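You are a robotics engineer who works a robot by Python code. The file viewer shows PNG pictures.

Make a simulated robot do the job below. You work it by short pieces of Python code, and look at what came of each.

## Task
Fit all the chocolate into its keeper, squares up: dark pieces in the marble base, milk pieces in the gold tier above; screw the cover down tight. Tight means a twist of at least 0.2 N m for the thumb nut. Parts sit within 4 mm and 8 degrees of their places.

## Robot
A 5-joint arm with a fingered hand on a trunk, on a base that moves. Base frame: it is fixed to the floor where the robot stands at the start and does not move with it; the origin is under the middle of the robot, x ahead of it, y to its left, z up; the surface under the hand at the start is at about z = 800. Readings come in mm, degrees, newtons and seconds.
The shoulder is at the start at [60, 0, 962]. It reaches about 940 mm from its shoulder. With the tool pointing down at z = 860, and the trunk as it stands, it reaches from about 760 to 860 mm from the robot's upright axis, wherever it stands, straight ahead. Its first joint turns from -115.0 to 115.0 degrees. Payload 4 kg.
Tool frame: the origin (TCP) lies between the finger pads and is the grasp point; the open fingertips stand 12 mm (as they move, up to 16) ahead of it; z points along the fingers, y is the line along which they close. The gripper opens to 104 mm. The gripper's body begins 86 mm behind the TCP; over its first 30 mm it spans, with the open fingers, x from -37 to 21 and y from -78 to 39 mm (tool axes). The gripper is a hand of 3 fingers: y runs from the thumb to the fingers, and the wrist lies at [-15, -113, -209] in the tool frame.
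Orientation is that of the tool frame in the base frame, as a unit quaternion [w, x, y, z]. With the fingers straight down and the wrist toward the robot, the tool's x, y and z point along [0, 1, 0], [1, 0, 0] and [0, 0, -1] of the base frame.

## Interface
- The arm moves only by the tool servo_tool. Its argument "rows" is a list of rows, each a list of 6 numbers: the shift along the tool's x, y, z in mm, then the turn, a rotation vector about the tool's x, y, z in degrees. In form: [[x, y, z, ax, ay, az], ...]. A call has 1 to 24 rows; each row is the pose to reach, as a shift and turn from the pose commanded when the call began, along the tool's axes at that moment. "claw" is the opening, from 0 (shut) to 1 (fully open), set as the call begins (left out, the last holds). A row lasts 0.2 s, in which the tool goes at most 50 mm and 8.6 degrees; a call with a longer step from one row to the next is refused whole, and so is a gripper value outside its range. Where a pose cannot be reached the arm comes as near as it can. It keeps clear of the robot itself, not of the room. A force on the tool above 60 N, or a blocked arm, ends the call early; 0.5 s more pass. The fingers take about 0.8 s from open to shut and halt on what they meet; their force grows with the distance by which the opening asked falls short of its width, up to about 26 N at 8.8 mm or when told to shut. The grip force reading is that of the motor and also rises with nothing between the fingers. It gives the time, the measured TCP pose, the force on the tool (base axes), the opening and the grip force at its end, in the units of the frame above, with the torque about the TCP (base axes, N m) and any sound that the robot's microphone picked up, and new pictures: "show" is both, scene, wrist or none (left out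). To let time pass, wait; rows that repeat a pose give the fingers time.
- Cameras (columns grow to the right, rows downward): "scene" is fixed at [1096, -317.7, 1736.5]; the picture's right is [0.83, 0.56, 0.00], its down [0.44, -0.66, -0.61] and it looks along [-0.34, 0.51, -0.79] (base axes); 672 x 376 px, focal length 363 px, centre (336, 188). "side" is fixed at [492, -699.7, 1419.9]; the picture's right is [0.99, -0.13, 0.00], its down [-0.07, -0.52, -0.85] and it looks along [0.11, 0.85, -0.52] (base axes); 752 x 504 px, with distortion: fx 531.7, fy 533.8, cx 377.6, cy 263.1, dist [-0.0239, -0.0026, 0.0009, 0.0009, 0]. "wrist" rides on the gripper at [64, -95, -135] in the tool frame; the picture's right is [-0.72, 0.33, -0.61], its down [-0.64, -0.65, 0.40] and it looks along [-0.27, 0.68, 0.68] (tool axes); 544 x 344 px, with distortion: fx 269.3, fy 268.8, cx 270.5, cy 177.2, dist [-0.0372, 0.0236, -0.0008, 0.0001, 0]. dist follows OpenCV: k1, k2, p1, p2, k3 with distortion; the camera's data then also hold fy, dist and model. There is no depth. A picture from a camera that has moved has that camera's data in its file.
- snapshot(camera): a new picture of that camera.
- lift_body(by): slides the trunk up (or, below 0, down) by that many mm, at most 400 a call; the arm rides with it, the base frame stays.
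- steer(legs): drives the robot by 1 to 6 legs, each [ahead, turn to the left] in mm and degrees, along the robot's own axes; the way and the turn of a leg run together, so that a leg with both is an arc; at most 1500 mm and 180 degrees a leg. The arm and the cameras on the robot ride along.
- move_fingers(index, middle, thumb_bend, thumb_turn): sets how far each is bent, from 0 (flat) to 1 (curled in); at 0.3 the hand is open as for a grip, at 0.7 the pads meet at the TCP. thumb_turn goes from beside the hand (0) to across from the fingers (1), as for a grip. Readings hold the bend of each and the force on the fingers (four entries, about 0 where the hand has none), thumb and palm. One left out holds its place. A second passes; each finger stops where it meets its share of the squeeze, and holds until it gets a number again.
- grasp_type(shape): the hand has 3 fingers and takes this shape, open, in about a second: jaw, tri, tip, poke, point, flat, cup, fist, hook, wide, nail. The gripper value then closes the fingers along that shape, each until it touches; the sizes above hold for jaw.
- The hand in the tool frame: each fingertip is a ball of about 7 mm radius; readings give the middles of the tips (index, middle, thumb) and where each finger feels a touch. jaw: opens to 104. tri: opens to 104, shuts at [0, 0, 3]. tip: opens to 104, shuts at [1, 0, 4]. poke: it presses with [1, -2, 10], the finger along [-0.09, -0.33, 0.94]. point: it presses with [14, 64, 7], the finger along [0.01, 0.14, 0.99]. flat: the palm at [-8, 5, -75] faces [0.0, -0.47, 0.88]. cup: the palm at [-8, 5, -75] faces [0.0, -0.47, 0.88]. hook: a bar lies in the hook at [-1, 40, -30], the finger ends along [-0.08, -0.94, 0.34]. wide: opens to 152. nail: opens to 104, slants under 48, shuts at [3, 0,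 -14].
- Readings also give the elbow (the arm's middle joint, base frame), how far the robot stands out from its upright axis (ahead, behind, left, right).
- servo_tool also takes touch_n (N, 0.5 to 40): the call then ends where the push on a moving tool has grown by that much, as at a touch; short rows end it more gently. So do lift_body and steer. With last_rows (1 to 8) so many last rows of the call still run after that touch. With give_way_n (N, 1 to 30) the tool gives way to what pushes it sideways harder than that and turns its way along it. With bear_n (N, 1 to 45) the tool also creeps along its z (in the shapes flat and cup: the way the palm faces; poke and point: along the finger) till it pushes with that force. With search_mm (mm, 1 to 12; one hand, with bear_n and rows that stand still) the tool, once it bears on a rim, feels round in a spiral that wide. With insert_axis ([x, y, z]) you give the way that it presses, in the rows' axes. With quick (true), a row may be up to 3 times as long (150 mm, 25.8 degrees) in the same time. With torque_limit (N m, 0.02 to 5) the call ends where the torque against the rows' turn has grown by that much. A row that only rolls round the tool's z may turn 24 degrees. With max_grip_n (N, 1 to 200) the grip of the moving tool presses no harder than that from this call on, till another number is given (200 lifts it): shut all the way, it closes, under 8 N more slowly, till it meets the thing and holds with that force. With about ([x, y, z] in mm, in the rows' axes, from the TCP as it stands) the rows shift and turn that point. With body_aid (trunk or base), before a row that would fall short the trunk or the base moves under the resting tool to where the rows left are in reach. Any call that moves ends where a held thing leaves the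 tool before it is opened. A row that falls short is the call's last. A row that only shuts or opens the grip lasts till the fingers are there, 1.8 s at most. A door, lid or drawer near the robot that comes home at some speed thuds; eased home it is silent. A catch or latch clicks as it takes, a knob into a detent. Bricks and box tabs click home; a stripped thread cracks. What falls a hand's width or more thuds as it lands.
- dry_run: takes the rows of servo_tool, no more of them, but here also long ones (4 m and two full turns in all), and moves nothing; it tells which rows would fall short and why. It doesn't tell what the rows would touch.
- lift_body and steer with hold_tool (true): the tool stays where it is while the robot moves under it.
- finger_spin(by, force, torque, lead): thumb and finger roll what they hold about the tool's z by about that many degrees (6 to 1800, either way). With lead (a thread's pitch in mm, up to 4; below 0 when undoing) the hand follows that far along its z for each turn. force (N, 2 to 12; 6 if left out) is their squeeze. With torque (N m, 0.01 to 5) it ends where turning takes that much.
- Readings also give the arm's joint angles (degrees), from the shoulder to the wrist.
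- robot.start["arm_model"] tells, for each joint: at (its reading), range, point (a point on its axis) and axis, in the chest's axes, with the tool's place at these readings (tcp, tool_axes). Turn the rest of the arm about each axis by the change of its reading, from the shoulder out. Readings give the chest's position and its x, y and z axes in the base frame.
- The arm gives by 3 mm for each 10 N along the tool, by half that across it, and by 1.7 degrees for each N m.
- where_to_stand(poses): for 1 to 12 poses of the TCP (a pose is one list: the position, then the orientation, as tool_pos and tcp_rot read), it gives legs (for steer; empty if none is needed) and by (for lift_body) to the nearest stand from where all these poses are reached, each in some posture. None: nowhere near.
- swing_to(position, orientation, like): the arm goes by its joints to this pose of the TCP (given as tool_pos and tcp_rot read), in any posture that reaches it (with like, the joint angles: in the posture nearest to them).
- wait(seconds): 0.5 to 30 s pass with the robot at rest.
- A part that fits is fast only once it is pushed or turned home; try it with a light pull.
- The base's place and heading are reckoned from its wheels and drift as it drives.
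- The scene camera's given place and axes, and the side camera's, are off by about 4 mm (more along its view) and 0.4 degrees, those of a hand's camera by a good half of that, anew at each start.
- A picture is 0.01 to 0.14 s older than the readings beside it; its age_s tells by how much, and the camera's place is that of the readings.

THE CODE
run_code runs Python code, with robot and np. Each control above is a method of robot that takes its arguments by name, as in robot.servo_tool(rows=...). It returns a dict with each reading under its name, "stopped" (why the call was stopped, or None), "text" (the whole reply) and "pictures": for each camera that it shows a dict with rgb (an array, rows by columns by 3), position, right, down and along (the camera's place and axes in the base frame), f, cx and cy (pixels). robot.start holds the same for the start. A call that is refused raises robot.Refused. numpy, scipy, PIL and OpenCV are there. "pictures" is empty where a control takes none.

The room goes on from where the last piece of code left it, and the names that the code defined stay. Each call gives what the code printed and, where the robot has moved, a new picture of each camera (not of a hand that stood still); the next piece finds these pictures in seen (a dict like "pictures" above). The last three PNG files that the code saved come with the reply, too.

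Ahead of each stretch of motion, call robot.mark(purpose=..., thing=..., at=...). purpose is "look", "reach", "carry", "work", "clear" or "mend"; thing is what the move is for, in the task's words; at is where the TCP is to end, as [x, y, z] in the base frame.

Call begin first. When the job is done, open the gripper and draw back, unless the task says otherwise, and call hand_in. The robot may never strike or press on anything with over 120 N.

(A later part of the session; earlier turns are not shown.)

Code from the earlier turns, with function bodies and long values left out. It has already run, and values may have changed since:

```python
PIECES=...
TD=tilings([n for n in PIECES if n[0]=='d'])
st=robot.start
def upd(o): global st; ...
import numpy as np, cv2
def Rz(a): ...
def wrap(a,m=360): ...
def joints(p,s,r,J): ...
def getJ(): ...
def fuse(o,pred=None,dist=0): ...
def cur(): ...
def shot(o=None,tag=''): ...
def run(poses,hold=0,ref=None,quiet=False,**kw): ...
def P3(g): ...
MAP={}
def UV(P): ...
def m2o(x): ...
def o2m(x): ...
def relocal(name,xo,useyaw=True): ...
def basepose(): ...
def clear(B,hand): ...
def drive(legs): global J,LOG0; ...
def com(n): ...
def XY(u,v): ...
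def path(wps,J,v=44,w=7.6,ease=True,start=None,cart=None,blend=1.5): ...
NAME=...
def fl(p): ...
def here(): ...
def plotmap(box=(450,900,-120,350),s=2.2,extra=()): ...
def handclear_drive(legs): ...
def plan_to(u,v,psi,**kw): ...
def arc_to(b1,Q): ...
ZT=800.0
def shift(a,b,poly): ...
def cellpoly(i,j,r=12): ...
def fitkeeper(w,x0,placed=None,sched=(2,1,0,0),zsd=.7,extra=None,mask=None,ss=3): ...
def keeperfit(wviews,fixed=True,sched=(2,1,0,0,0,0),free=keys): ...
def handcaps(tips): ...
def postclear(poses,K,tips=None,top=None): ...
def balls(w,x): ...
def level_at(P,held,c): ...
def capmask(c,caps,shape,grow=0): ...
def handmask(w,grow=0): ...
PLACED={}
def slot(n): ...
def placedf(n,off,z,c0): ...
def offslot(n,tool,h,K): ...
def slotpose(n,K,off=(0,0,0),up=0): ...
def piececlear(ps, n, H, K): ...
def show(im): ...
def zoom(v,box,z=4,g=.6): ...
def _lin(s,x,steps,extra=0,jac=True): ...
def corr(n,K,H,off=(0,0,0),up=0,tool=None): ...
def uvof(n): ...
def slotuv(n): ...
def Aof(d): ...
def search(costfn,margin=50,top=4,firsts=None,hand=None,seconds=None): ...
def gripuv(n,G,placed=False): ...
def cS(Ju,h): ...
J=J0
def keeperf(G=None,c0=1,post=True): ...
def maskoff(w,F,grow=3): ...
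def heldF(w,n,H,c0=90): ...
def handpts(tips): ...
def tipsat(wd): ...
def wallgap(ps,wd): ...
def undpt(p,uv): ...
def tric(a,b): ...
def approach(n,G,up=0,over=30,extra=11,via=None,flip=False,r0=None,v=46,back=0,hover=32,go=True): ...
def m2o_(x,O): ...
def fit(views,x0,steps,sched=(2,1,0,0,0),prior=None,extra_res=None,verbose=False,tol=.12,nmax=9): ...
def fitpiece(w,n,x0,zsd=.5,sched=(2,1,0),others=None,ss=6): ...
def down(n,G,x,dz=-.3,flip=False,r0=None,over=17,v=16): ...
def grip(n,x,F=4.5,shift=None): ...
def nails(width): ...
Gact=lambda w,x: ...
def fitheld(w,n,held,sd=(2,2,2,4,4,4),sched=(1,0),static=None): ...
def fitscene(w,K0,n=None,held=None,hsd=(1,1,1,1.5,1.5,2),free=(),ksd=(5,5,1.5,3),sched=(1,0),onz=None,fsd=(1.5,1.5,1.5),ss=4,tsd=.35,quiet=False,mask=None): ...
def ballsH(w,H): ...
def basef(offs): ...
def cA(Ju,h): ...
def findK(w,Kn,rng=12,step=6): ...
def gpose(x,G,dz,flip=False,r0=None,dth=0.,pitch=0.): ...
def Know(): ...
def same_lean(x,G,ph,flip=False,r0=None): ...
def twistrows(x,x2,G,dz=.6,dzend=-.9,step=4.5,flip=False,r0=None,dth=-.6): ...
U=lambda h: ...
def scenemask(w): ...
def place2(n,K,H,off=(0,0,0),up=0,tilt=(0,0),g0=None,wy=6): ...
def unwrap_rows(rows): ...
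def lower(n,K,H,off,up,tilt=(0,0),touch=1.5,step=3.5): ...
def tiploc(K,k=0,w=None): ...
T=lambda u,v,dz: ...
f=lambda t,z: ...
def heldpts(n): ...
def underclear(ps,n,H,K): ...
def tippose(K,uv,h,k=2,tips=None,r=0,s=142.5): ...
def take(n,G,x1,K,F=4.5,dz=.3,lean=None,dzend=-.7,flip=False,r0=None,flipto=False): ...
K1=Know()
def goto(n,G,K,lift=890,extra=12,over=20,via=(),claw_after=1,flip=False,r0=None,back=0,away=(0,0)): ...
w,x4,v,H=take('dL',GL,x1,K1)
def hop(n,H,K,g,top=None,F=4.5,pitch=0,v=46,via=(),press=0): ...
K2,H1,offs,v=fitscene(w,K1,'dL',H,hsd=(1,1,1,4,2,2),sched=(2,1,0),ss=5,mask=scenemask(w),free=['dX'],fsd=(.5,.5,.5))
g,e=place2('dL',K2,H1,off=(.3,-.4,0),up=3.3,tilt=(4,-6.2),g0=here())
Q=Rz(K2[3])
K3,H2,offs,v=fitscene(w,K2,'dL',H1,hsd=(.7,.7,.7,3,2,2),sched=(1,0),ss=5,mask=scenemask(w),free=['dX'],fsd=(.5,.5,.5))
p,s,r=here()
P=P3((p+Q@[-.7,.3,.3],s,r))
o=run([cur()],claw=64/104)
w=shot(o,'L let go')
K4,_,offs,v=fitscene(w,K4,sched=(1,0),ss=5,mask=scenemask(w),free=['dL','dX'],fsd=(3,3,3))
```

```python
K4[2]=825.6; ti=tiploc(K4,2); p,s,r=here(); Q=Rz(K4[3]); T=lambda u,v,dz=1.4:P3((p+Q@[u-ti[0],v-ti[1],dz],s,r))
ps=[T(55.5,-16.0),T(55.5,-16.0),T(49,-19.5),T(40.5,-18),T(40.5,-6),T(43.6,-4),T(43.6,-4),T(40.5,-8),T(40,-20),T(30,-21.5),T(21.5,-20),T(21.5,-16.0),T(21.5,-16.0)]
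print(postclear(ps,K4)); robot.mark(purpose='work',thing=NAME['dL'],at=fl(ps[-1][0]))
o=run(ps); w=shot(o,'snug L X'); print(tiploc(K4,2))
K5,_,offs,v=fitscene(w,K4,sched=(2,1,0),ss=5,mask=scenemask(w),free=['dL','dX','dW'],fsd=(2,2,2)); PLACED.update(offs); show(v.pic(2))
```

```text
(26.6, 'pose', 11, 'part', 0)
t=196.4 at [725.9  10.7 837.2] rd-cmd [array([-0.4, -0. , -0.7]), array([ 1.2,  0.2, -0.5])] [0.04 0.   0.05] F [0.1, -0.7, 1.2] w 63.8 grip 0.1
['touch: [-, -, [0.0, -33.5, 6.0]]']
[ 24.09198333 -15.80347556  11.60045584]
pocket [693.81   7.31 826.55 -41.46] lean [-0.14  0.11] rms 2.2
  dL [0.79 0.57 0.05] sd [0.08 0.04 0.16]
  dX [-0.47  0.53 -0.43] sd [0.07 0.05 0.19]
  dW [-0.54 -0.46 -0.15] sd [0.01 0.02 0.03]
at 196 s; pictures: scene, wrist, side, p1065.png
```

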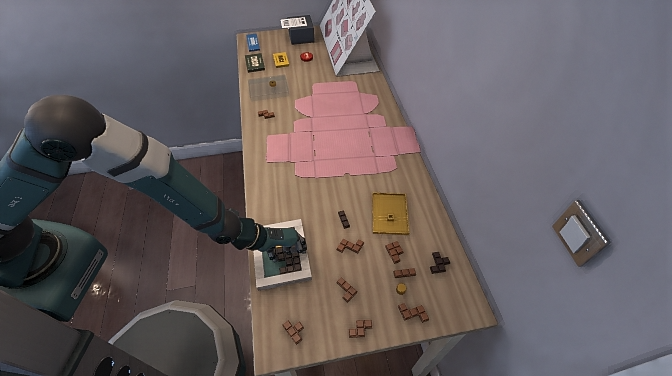

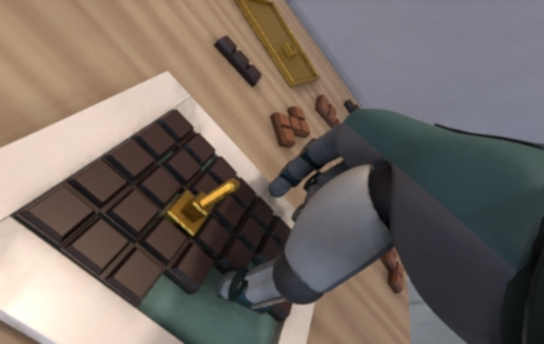

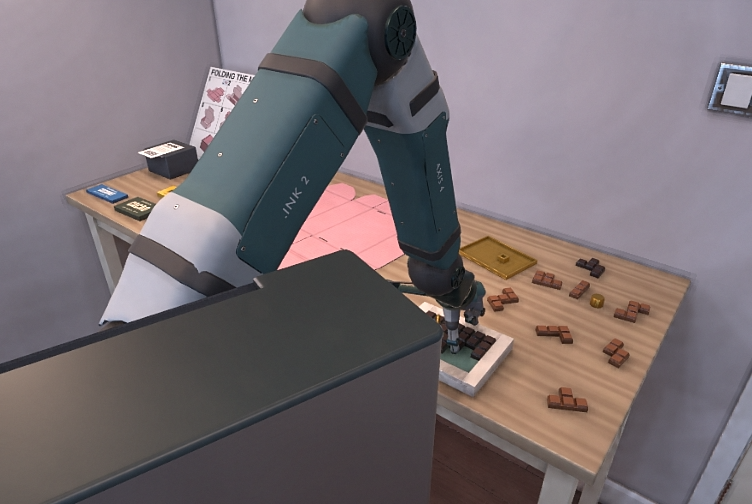

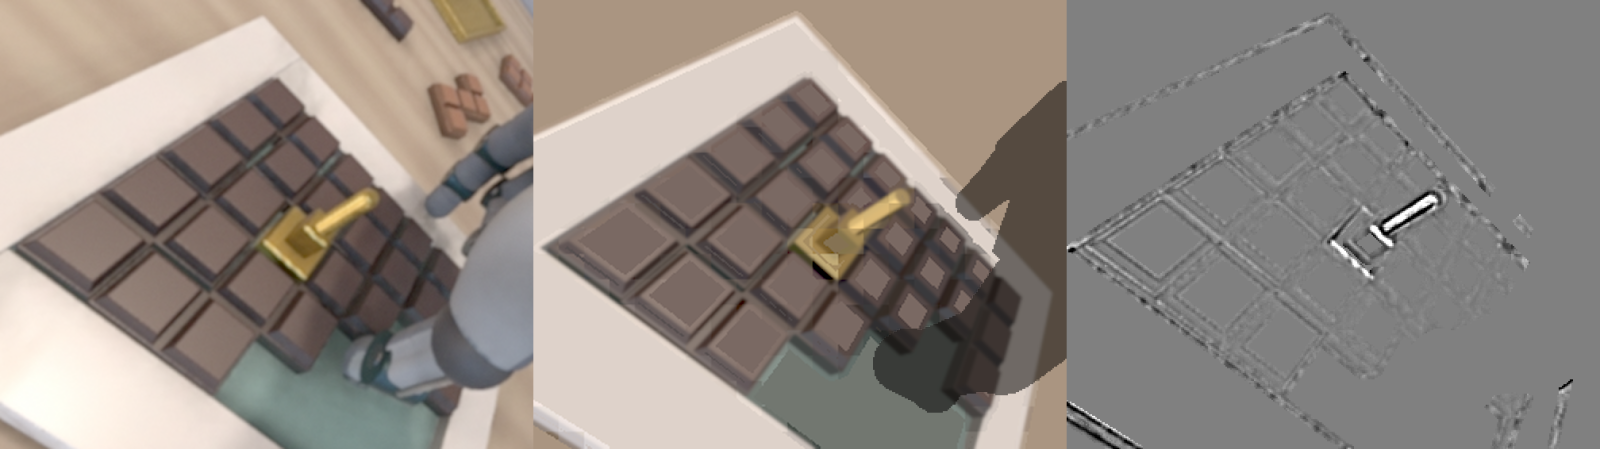

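```python
p,s,r=here(); K5[2]=826.2; T=lambda u,v,h,ds:P3(tippose(K5,(u,v),h,2,None,r,s+ds))
ps=[T(24,-24,11.2,-3),T(22,-39,11,-5.5),T(10,-40.5,11,-5.5),T(2,-40,11,-5.5),T(2,-36.0,11,-5.5),T(2,-36.0,11,-5.5)]
for q in ps: print((Rz(-K5[3])@(q[0]+q[1]@np.array(st['fingertips'][0])-K5[:3])+[0,0,6.7]).round(1),end=' ')
print(postclear(ps,K5)); robot.mark(purpose='work',thing=NAME['dW'],at=fl(ps[-1][0]))
o=run(ps); w=shot(o,'W back'); print(tiploc(K5,2))
K6,_,offs,v=fitscene(w,K5,sched=(2,1,0),ss=5,mask=scenemask(w),free=['dZ','dW'],fsd=(2,2,2)); PLACED.update(offs); show(v.pic(2))
print(TD[0]['dI'],MAP['dI'],wrap(slotpose('dI',K6)[3]-m2o(MAP['dI'])[2]))
```

```text
[19.  55.  22.3] [16.7 39.4 25.5] [ 2.7 37.7 25.5] [-6.6 38.1 25.5] [-6.6 42.1 25.5] [-6.6 42.1 25.5] (11.6, 'pose', 3, 'part', 7)
t=198.0 at [693.6  11.1 840.7] rd-cmd [array([-1.4,  0.2, -2.2]), array([-0.7, -0.2,  0.5])] [-0.02  0.04  0.05] F [0.1, -0.5, 0.8] w 63.8 grip 0.0
['touch: [-, -, [-0.2, -34.8, 6.7]]']
[  1.74857932 -36.2379226   10.72074385]
pocket [693.69   7.43 826.05 -41.53] lean [0.01 0.16] rms 2.4
  dZ [-0.28  0.1   0.69] sd [0.04 0.04 0.11]
  dW [-0.47  0.49  0.25] sd [0.05 0.07 0.15]
(0, (4, 0)) [786.21160328 197.1736597  -38.70043242] -5.6905889799746205
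at 198 s; pictures: scene, wrist, side, p1066.png
```

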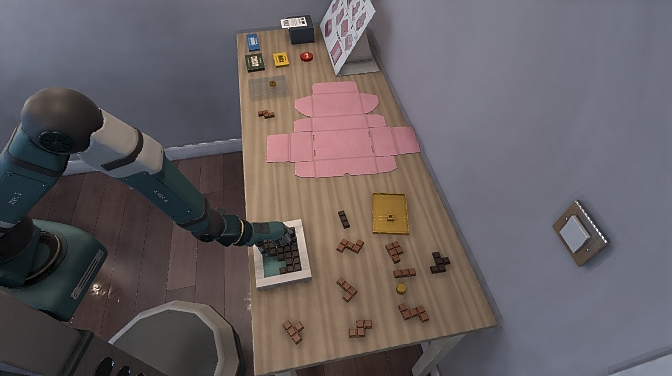

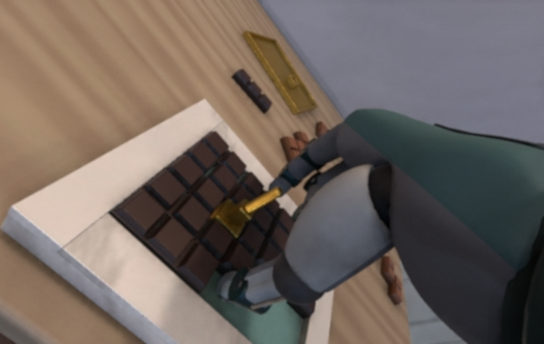

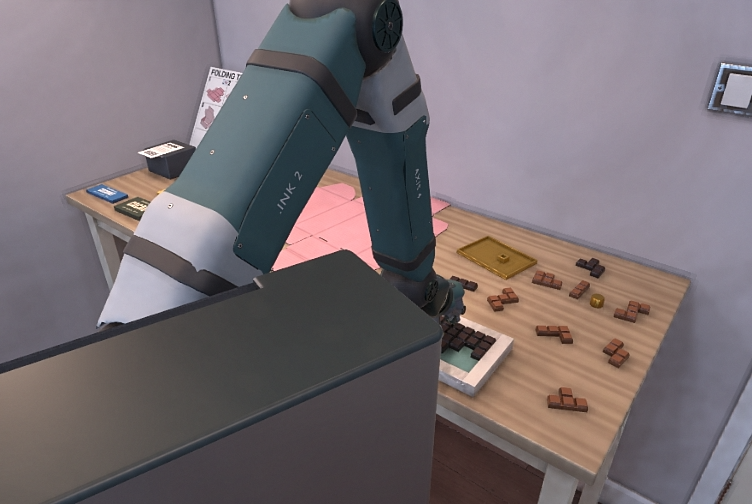

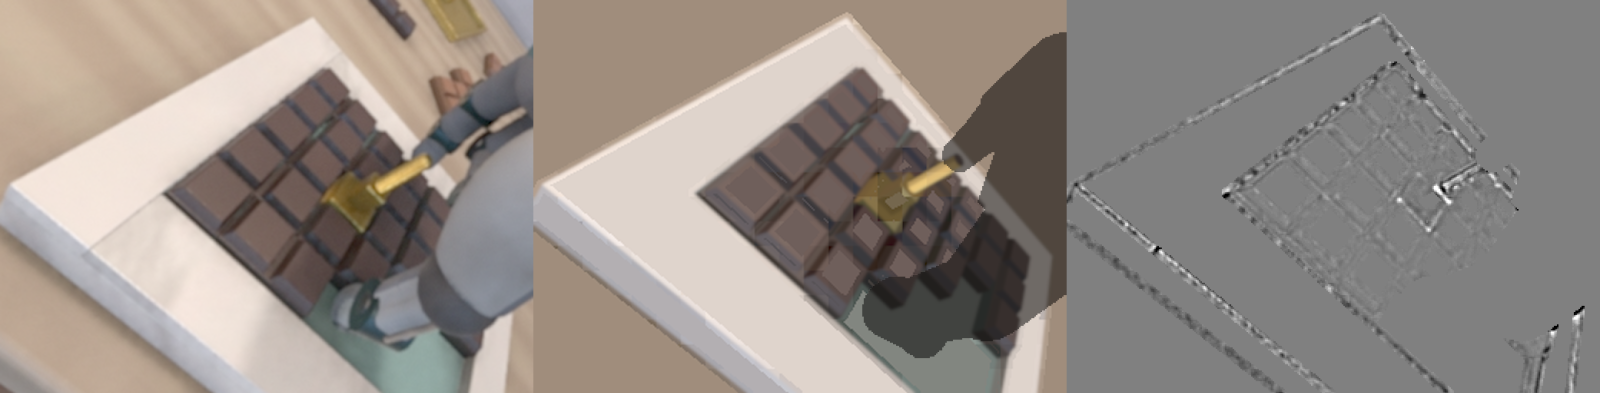

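```python
GI=((0,-16.4),(0,15.6)); K6[2]=825.5; p,s,r=here()
run([P3((p+Rz(K6[3])@[1,-2,8],s,r))],quiet=True) if False else None
w,x1,v=goto('dI',GI,K6,claw_after=1,away=(4,-4),lift=900); show(v.pic(4))
assert v.rms<2.6 and np.linalg.norm(x1[:2]-m2o(MAP['dI'])[:2])<6
w,x4,v,H=take('dI',GI,x1,K1,dzend=-1.0); show(v.pic(4)); print(place2('dI',K1,H,up=12,tilt=(9,0)))
```

```text
tilt 0.7 joints [54.7 61.2 70.7 10.7  1.2] r 719
8 rows, clear (49.3, 'pose', 0, 'part', 7) wall 761.8
post 10.1
t=200.7 at [768.3 208.9 842.5] rd-cmd [array([-0.4,  0.3, -3.2]), array([0.6, 0.3, 0.1])] [-0.01  0.03 -0.07] F [0.8, -0.1, 0.9] w 33.4 grip 0.1
dI fit [767.47 208.07 800.44 -36.04] sd [0.15 0.1  0.3  0.09] rms 1.5
map [768.1 208.8 800.  -35.8]
t=201.7 at [767.7 208.3 812.6] rd-cmd [array([-0.1,  0.1, -0.4]), array([0.8, 1.4, 1.3])] [-0.03 -0.05  0.07] F [-0.3, 0.0, 0.4] w 33.8 grip 0.1
dI fit [767.23 208.65 800.44 -36.3 ] sd [0.1  0.07 0.17 0.08] rms 1.4
tilt 0.9 balls on piece [array([  1. , -24.7,   9.3]), array([-0.1, 23.1,  8.4])] want ((0, -16.4), (0, 15.6))
shift [-0.4  0.4  0. ]
t=203.4 at [767.8 208.4 812.7] rd-cmd [array([-0.2, -0.3, -0.6]), array([0.6, 1. , 1.1])] [-0.01 -0.01  0.02] F [-0.6, 0.2, -0.6] w 19.5 grip 4.9
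['mean force: [-0.06, -0.05, 0.35]', 'touch: [[-0.4, 11.0, 4.0], -, [0.2, -9.1, 3.8]]']
dI fit [768.11 209.54 800.45 -35.81] sd [0.08 0.07 0.12 0.12] rms 1.3
balls on piece [array([ -0.3, -16.5,   9. ]), array([ 1.1, 14.8,  8.7])] [3.9, 0.0, 0.0, 0.1, 3.7, 0.0]
lean 0.2 twist 3.2
t=204.2 at [768.2 208.7 811.4] rd-cmd [array([-0.5, -0.8,  0.9]), array([0.1, 0.4, 1.8])] [ 0.04 -0.01 -0.04] F [-0.3, -0.7, 1.8] w 18.8 grip 4.1
['touch: [[1.0, 10.8, 3.9], -, [0.6, -10.5, 7.0]]']
dI fit [768.19 209.8  799.66 -34.44] sd [0.11 0.08 0.17 0.12] rms 1.4
[array([  0.4, -15.8,  10.8]), array([ 0.2, 14.5,  8.4])] [4.0, 0.0, 0.0, 0.0, 5.3, 0.0]
((array([679.88331242, -38.18702181, 841.76434238]), np.float64(133.46279316979732), np.float64(-1.8847588185869195)), array([-0.1 , -1.79, -0.05]))
at 204 s; pictures: scene, wrist, side, p1067.png, p1068.png
```

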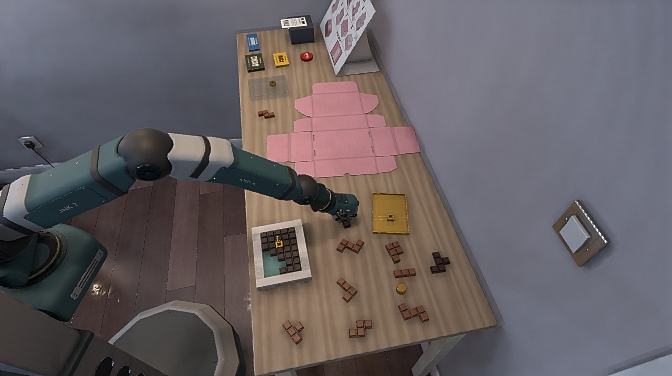

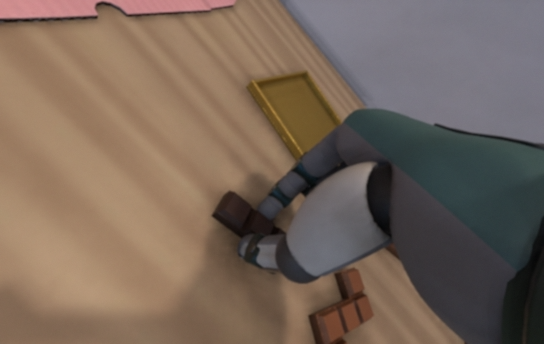

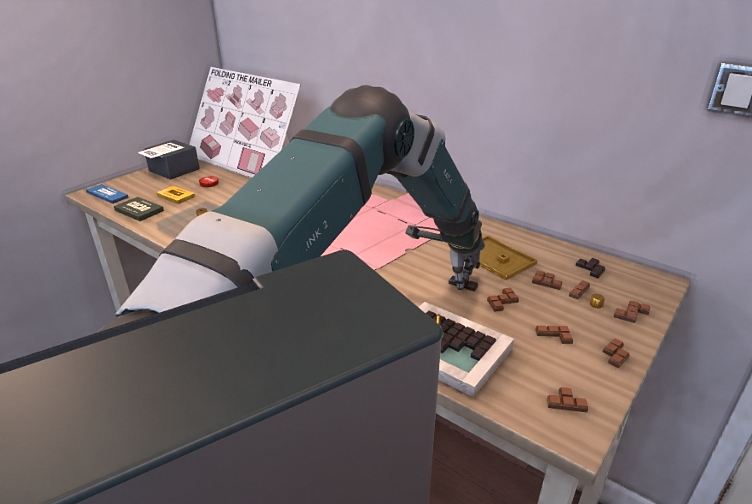

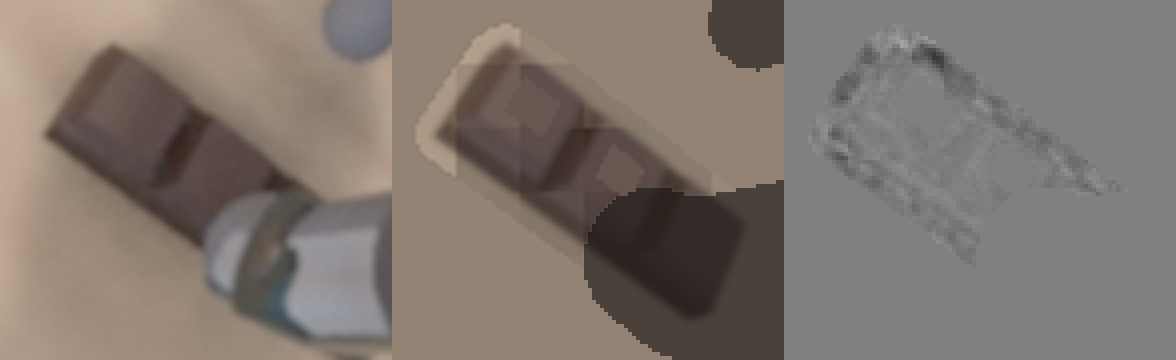

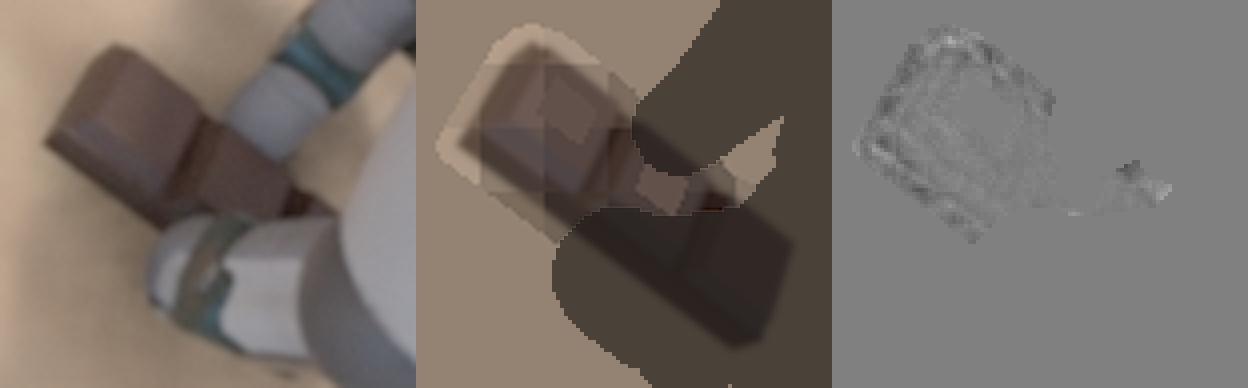

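```python
g,e=place2('dI',K1,H,off=(0,.2,0),up=20,tilt=(-4,0)); o=hop('dI',H,K1,g,via=[(28,45)],press=.6); w=shot(o,'I over slot')
K2,H1,offs,v=fitscene(w,K1,'dI',H,hsd=(1,1,1,3,3,2),sched=(2,1,0),ss=5,mask=scenemask(w),free=['dW'],fsd=(.5,.5,.5)); show(v.pic(2)); show(zoom(v,(180,160,330,330)))
```

```text
9 rows; under (6.7, 8.0) post (8.4, 6.5) (24.1, 'pose', 8, 'part', 6)
t=206.8 at [681.8 -37.1 849.8] rd-cmd [array([-0.6, -1.7, -1.6]), array([ 0.3, -0.7,  0.8])] [ 0.1   0.14 -0.27] F [-0.1, 0.0, -0.5] w 16.7 grip 4.7
['touch: [[-0.5, 11.0, 4.8], -, [-0.1, -9.7, 5.0]]']
pocket [693.53   6.96 825.79 -41.45] lean [-0.3  0. ] rms 2.4
 held moved [ 0.12 -0.28 -0.54  0.28 -0.47 -1.49] sd [0.32 0.47 0.6  1.1  0.88 0.56]
 off slot (du,dv,dyaw,up,tilt u,v) [ 0.06 -0.98 -1.59 18.42 -3.48 -1.37] balls [[1.0, -15.1, 9.2], [-0.4, 16.3, 8.2]]
  dW [-0.63  0.39  0.03] sd [0.04 0.05 0.11]
at 207 s; pictures: scene, wrist, side, p1069.png, p1070.png
```

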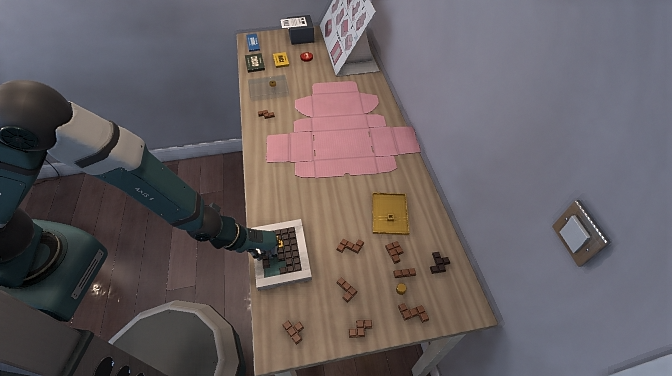

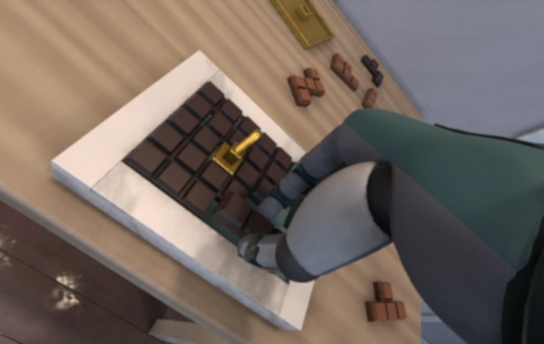

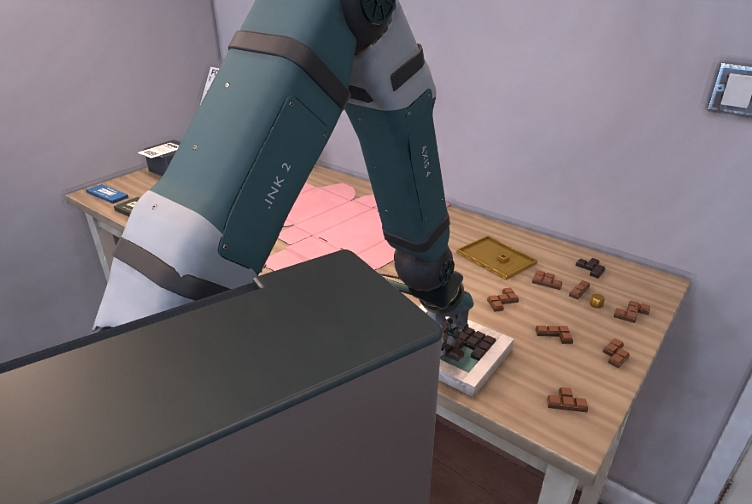

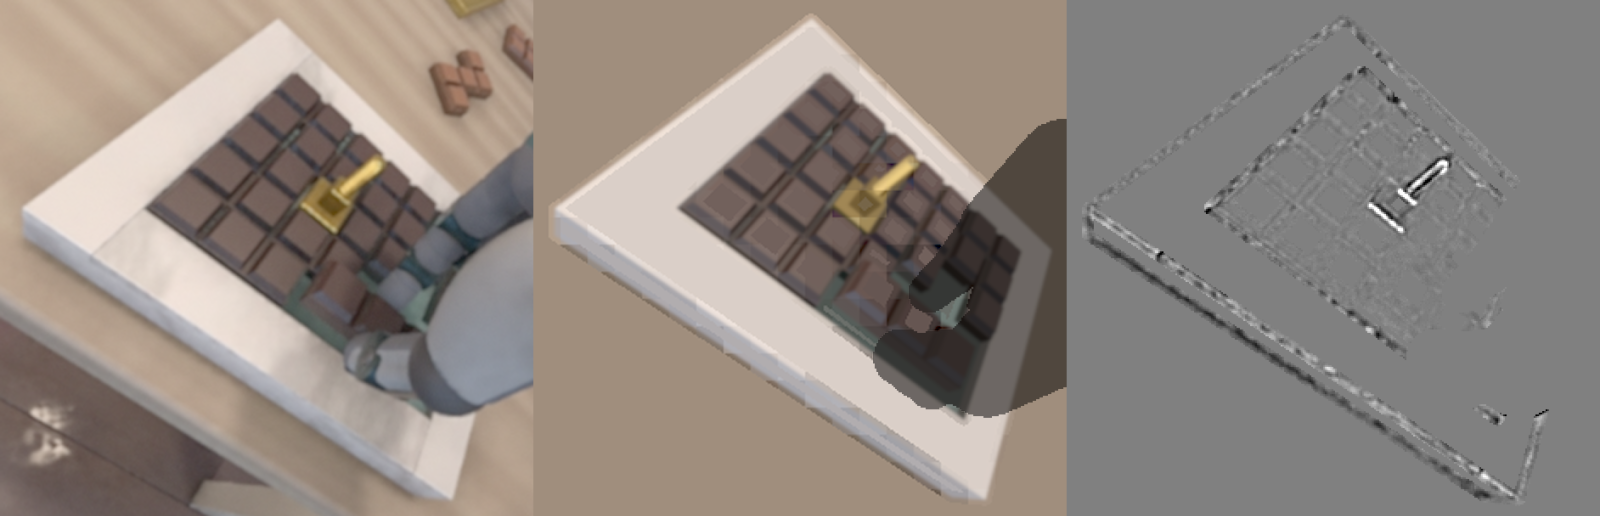

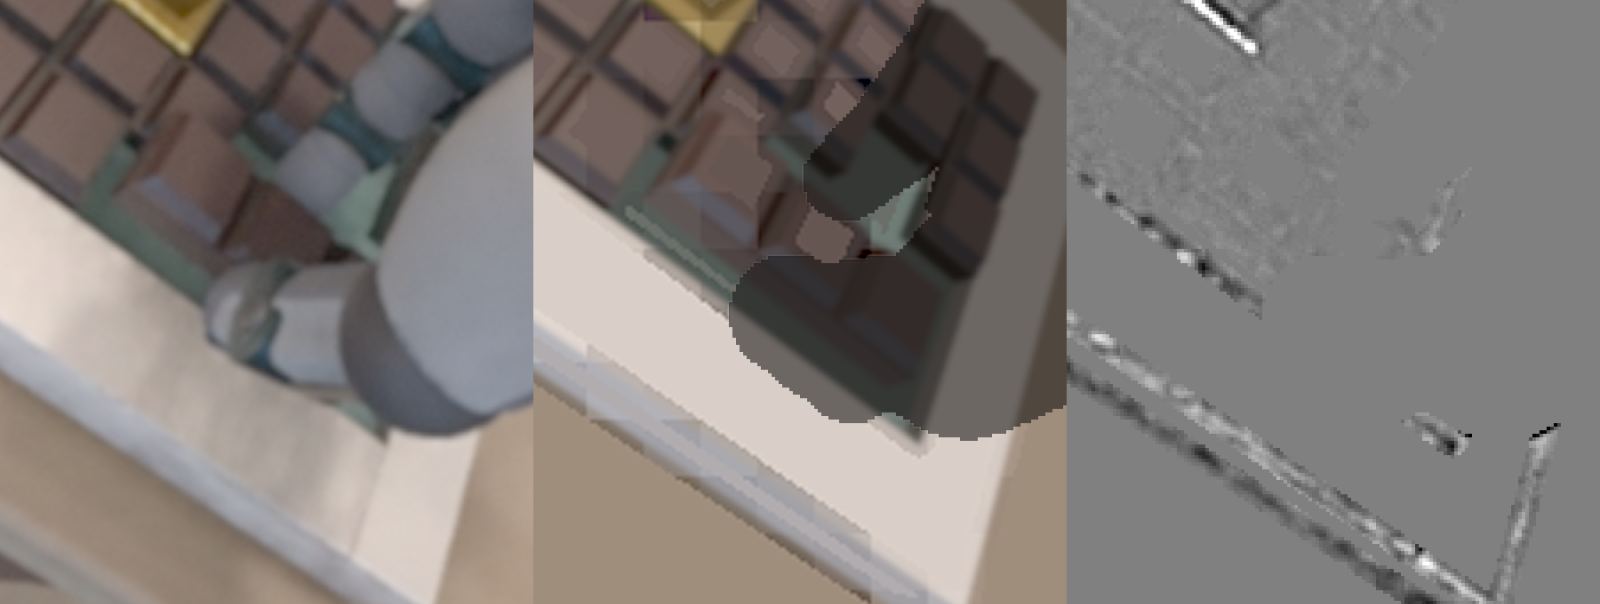

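```python
g,e=place2('dI',K2,H1,off=(0,.45,.6),up=5.6,tilt=(-4,-3),g0=here()); print(g,e)
Q=Rz(K2[3]); o=run([P3((g[0]+[0,0,d],g[1],g[2])) for d in (9,5,2,0)],touch_n=2.5); w=shot(o,'I low')
K3,H2,offs,v=fitscene(w,K2,'dI',H1,hsd=(.7,.7,.7,3,2,2),sched=(1,0),ss=6,mask=scenemask(w),free=['dW'],fsd=(.5,.5,.5)); show(zoom(v,(180,160,330,330)))
```

```text
(array([682.53033854, -35.66162884, 836.98582844]), np.float64(146.68339924394667), np.float64(-3.713075640640763)) [0.01 0.18 0.  ]
t=207.9 at [682.5 -35.5 837.4] rd-cmd [array([0.3, 0.1, 0.5]), array([-0.2,  0.7,  1.2])] [0.   0.02 0.03] F [-0.9, -0.7, -0.7] w 16.7 grip 4.4
['touch: [[-0.7, 11.5, 4.8], -, [-0.1, -9.2, 4.9]]']
pocket [693.38   7.2  825.4  -41.4 ] lean [-0.21  0.05] rms 2.4
 held moved [-0.16  0.04 -0.12  0.51  0.52  0.1 ] sd [0.33 0.4  0.51 1.37 0.96 0.63]
 off slot (du,dv,dyaw,up,tilt u,v) [-0.03  0.56  0.68  6.26 -3.31 -2.2 ] balls [[1.1, -15.1, 9.5], [-0.3, 16.3, 8.1]]
  dW [-0.63  0.34  0.03] sd [0.04 0.05 0.11]
at 208 s; pictures: scene, wrist, side, p1071.png
```

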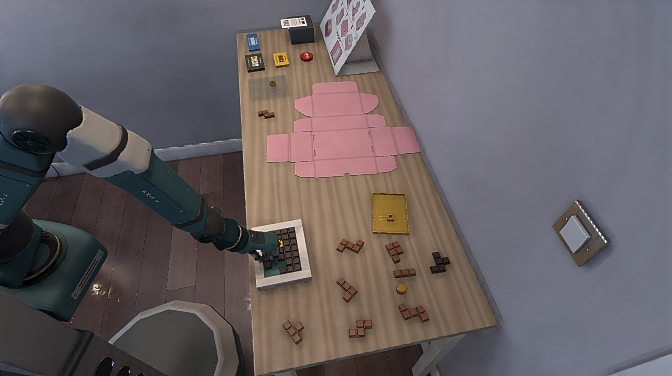

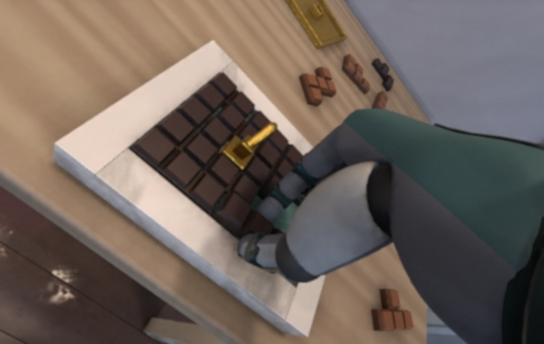

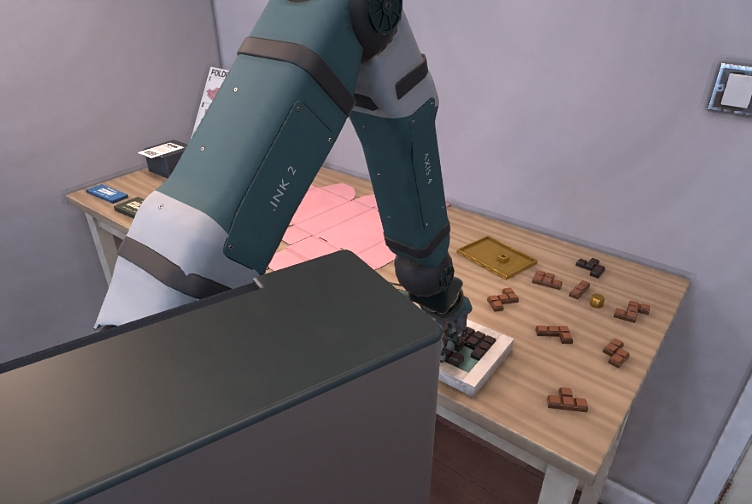

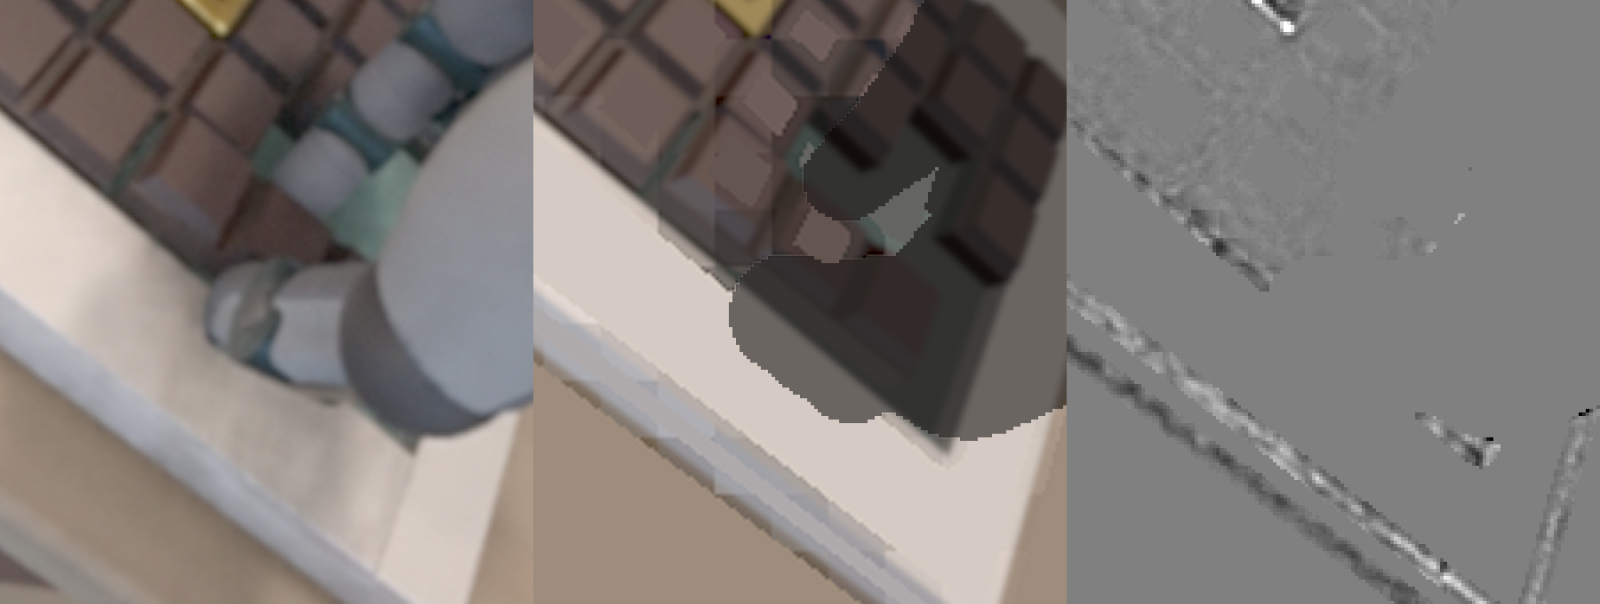

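```python
p,s,r=here(); o=run([P3((p+Q@[-.5,-.1,-1.0],s,r))])
robot.mark(purpose='clear',thing=NAME['dI'],at=fl(p+[0,0,50]))
o=run([cur()],claw=26/104); w=shot(o,'I let go'); PLACED['dI']=np.zeros(3)
K4,_,offs,v=fitscene(w,K3,sched=(2,1,0),ss=6,mask=scenemask(w),free=['dI'],fsd=(3,3,3)); PLACED.update(offs); show(zoom(v,(180,160,330,330))); print(tiploc(K4,2),tiploc(K4,0))
```

```text
t=208.6 at [681.9 -34.8 836.7] rd-cmd [array([-0.7,  0.8,  0.4]), array([-0.3,  2.1,  1.4])] [-0.01 -0.02  0.13] F [-0.4, -1.3, 3.3] w 16.6 grip 4.9
['touch: [[0.6, 10.6, 4.9], -, [1.0, -13.3, 9.3]]']
t=209.7 at [682.  -34.5 836.8] rd-cmd [array([-0.1,  0.5, -0.2]), array([0.5, 1.1, 0.8])] [-0.04 -0.01  0.01] F [0.6, 1.9, 1.4] w 24.5 grip 0.0
['mean force: [0.07, 0.09, 1.97]', 'touch: [-, -, [3.3, -21.4, 11.8]]']
pocket [693.02   7.43 825.56 -41.48] lean [-0.17  0.09] rms 2.5
  dI [-0.33  1.55  3.74] sd [0.09 0.11 0.32]
[ 20.11323014 -56.81858351  15.80188317] [ 19.37206588 -18.73578958  12.87759137]
at 210 s; pictures: scene, wrist, side, p1072.png
```

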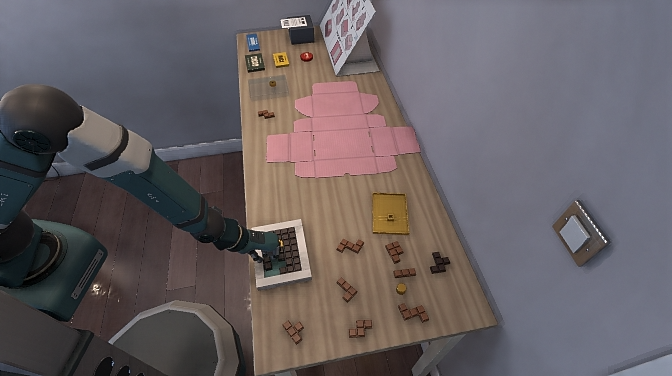

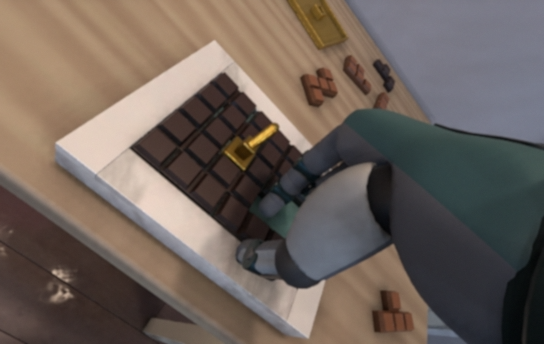

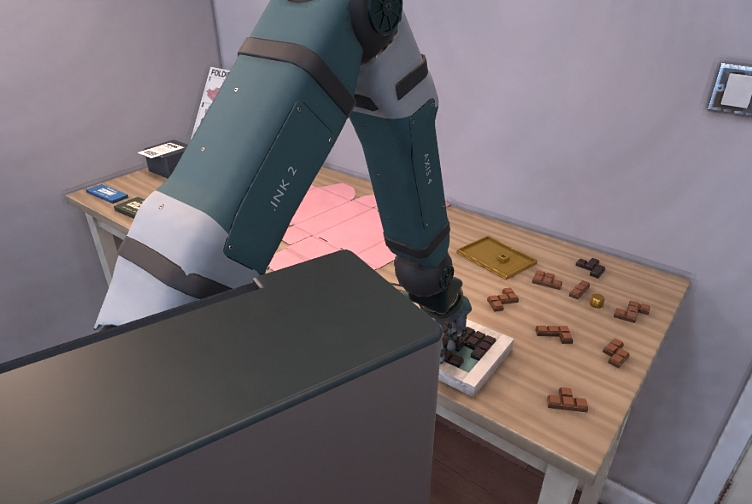

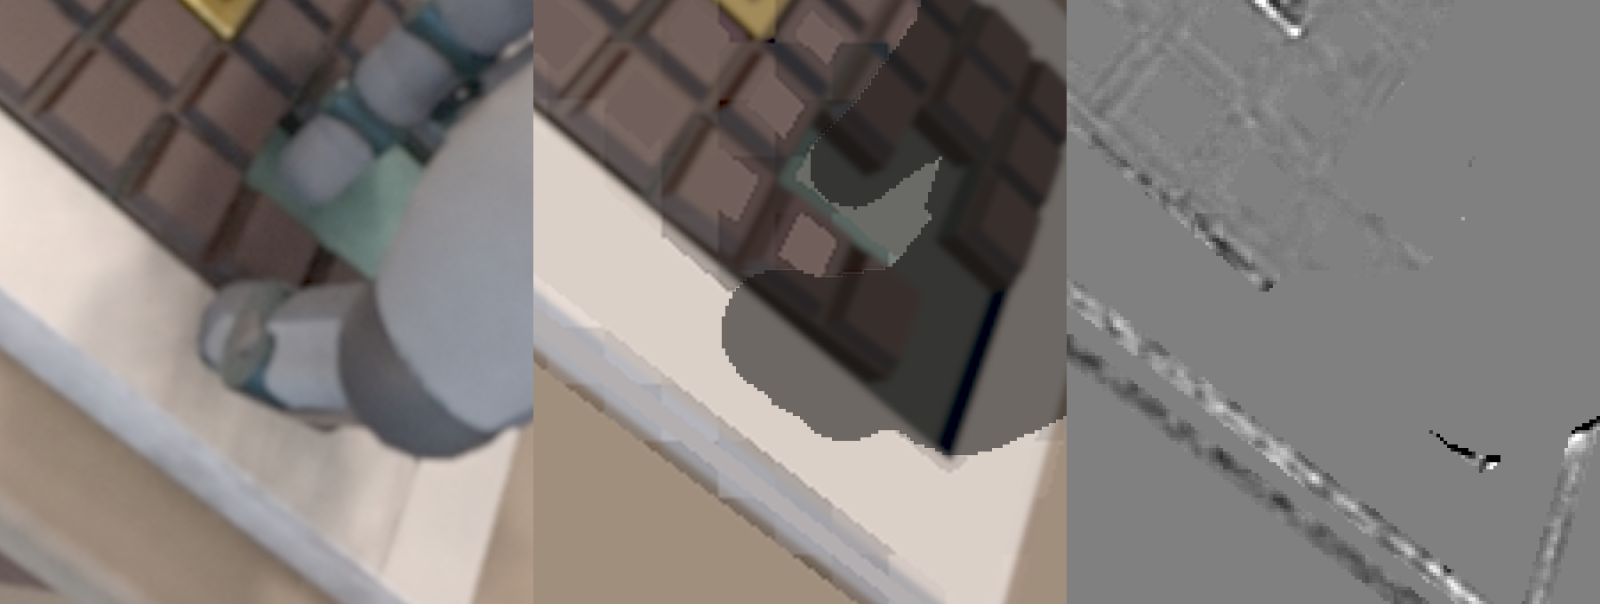

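```python
p,s,r=here(); T=lambda u,v,h,ds:P3(tippose(K4,(u,v),h,0,None,r,s+ds))
ps=[T(23,-19.5,11.3,3),T(25,-21.5,9.8,6),T(25,-25.2,9.8,6),T(25,-25.2,9.8,6)]
for q in ps: print((Rz(-K4[3])@(q[0]+q[1]@np.array(st['fingertips'][2])-K4[:3])+[0,0,6.7]).round(1),end=' ')
robot.mark(purpose='work',thing=NAME['dI'],at=fl(ps[-1][0]))
o=run(ps); w=shot(o,'I snug'); print(tiploc(K4,0)); PLACED['dI']=np.array([-.3,-.2,.5])
K5,_,offs,v=fitscene(w,K4,sched=(2,1,0),ss=6,mask=scenemask(w),free=['dI'],fsd=(2,2,3)); PLACED.update(offs); show(zoom(v,(180,160,330,330))); relocal('K',K5[[0,1,3]])
print(PIECES['dF']['cells'],TD[0]['dF'],slot('dF'),com('dF'),wrap(slotpose('dF',K5)[3]-m2o(MAP['dF'])[2]))
```

```text
[ 23.5 -57.4  16.2] [ 25.3 -59.1  16.7] [ 25.3 -62.8  16.7] [ 25.3 -62.8  16.7] t=210.8 at [682.3 -42.7 835.7] rd-cmd [array([ 0.5, -0.7, -0.3]), array([ 0.7, -0.9, -0.4])] [ 0.07 -0.04 -0.01] F [0.4, 0.2, 0.2] w 26.0 grip 0.1
['touch: [[2.0, 17.9, 8.3], -, -]']
[ 25.25756105 -25.2432026    9.74284459]
pocket [692.89   6.98 825.82 -41.35] lean [-0.45  0.11] rms 2.5
  dI [-0.23 -1.11  0.06] sd [0.07 0.08 0.18]
[(0, 1), (1, 0), (0, 0), (0, -1), (-1, -1)] (1, (5, 1)) ([(4, 1), (5, 2), (5, 1), (6, 1), (6, 0)], array([ 44., -20.])) [ 0. -4.  0.] 2.575053671903646
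at 211 s; pictures: scene, wrist, side, p1073.png
```

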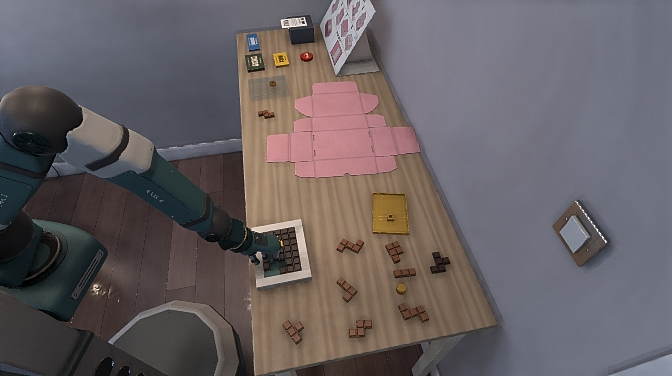

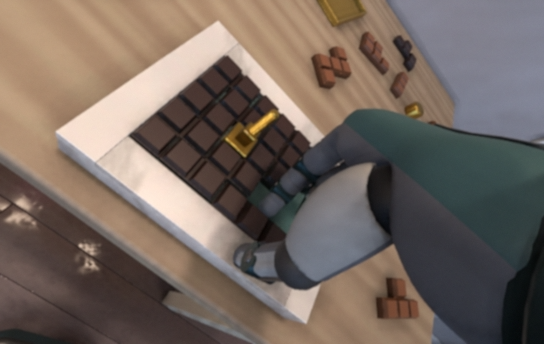

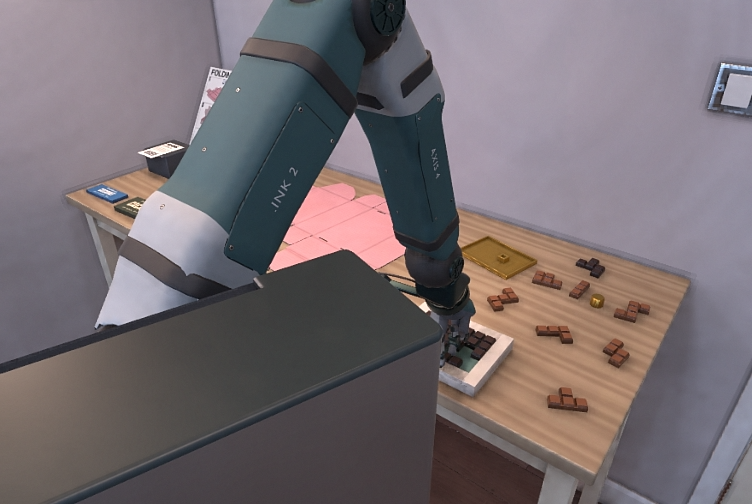

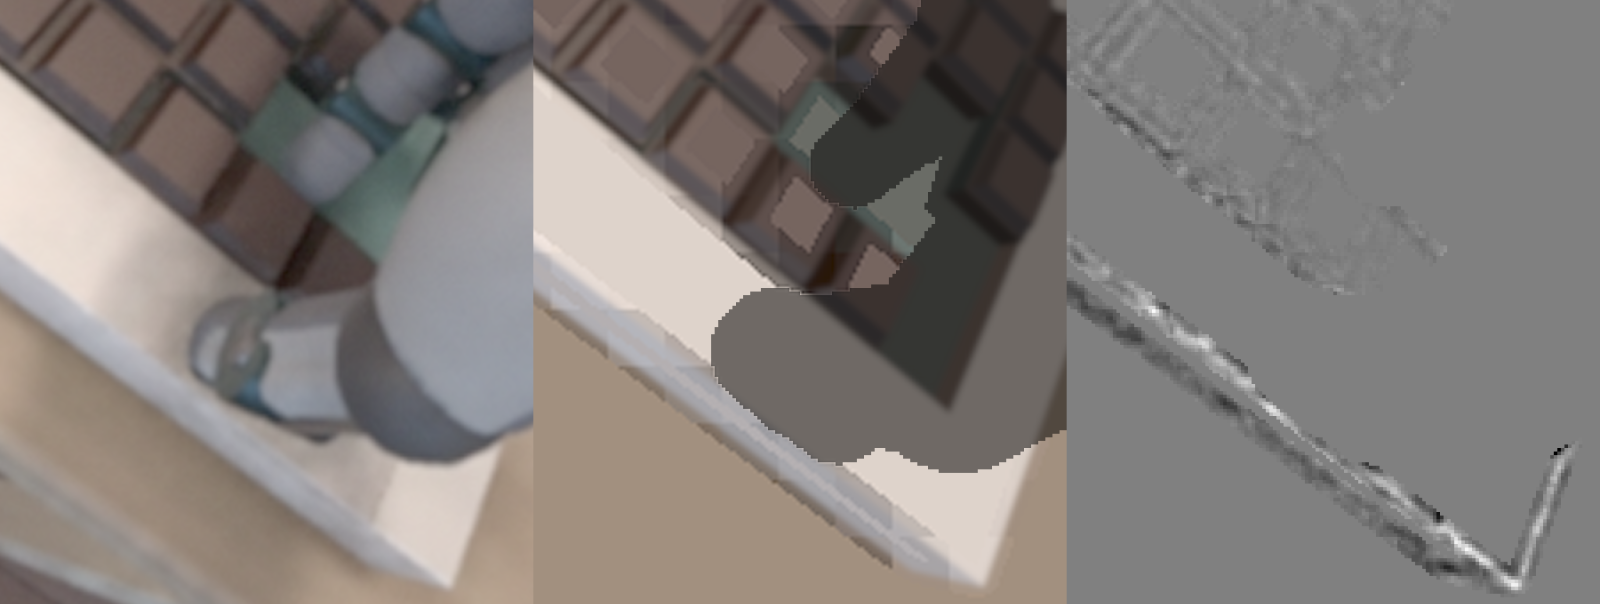

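```python
GF=((-16.4,-1),(35.6,-1)); print(gripuv('dF',GF),gripuv('dF',GF,True))
def cB(Ju,h):
    f=lambda P:(np.linalg.norm(P-Ju,axis=1),Aof(P-Ju))
    rp,ap=f(gripuv('dF',GF)[0]); rs,as_=f(gripuv('dF',GF,True)[0])
    ok=(rp<731)&(rs>262)&(abs(Ju[:,0]-533)<10)&(h>-60)&(h<40)
    return np.where(ok,0,np.inf)
_clear=clear
def clear(B,hand): a,b,c=_clear(B,hand); return a,b+30,c
legs=search(cB,top=6,margin=48,firsts=[None]+[(d,t) for d in range(-120,201,40) for t in range(-100,31,5)],seconds=(np.arange(0,401,5.),np.arange(-120,61,1.)))
Jt=np.r_[m2o(np.r_[XY(533,213),0])[:2],1300]; J0=J.copy(); J=Jt
m=m2o(MAP['dF']); g,wd,ph=gpose(np.r_[m[:2],ZT,m[2]],GF,0); print(ph,joints(*g,J),wallgap([P3(g)],52))
for up in (10,22): g,wd,ph=gpose(slotpose('dF',K5,up=up),GF,0); print(ph,joints(*g,J))
J=J0
```

```text
(array([600.9907843 , 938.13594662]), np.float64(-1.3750536719037427)) (array([534.57281565, 488.44999341]), np.float64(1.2000000000000455))
cost 412 [[235.0, -97.0]] J [524. 212.] heading A -26 margins [262.  85. 522.]
cost 415 [[235.0, -98.0]] J [527. 212.] heading A -27 margins [258.  84. 522.]
cost 418 [[240.0, -98.0]] J [525. 216.] heading A -27 margins [254.  82. 522.]
cost 418 [[235.0, -99.0]] J [530. 212.] heading A -28 margins [255.  82. 522.]
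cost 421 [[240.0, -99.0]] J [528. 216.] heading A -28 margins [251.  80. 522.]
cost 421 [[245.0, -98.0]] J [523. 220.] heading A -27 margins [250.  80. 522.]
-3.5260651620639303 [41.21098379 93.12679236 41.54089159  8.07105285 -5.83070984] 1003.6
-2.8838499007068203 [ 44.6320049   73.236237   141.87453426 -72.34696037  -4.76975856]
-2.8838499007068203 [ 44.6320049   70.91672953 143.68261168 -71.83553032  -4.76975856]
at 211 s; pictures: none, as the robot has not moved
```

```python
PLACED['dI']=offs['dI'].copy()
def liftbody(by,**kw):
    global J
    p,R=cur(); o=robot.lift_body(by=by,**kw); upd(o); fuse(dict(o,pictures={})); J=getJ(); print('t=%.1f'%o['time_s'],'trunk',by,'J',J.round(1),'at',cur()[0].round(1),o['stopped']); return o
robot.mark(purpose='clear',thing=NAME['dI'],at=fl(cur()[0]+[0,0,178]))
o=liftbody(178); w=shot(None,'high over K')
K6,_,offs,v=fitscene(w,K5,sched=(2,1,0),ss=6,mask=scenemask(w),free=['dI','dL','dX','dW'],fsd=(1,1,1)); show(v.pic(3)); relocal('K',K6[[0,1,3]])
legs=[[238.0,-99.0]]; m=m2o(MAP['dF']); robot.mark(purpose='reach',thing=NAME['dF'],at=fl(np.r_[m[:2],812]))
o=drive(legs); print(UV(o2m(np.r_[J[:2],0])),basepose(),here())
```

```text
t=213.5 trunk 178 J [ 366.2 -388.1 1304.5] at [ 682.5  -44.3 1012.7] None
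pocket [694.09   7.18 825.82 -41.39] lean [-0.69 -0.05] rms 2.8
  dI [-0.44 -0.43  0.2 ] sd [0.09 0.12 0.33]
  dL [0.65 0.68 0.05] sd [0.07 0.06 0.14]
  dX [-0.62  0.45 -0.53] sd [0.09 0.07 0.23]
  dW [-0.68  0.52  0.14] sd [0.04 0.05 0.12]
t=217.9 drove [[238.0, -99.0]] stopped None base [464.5, -244.8, 18.6] w 24.7 grip 0.1
['cut short: leg 1']
[526.31693514 214.16991936] [ 464.73406562 -239.89081492   15.8934945 ] (array([ 813. , -595.7, 1012.6]), np.float64(152.5585005337588), -3.778765918927824)
at 218 s; pictures: scene, wrist, side, p1074.png
```

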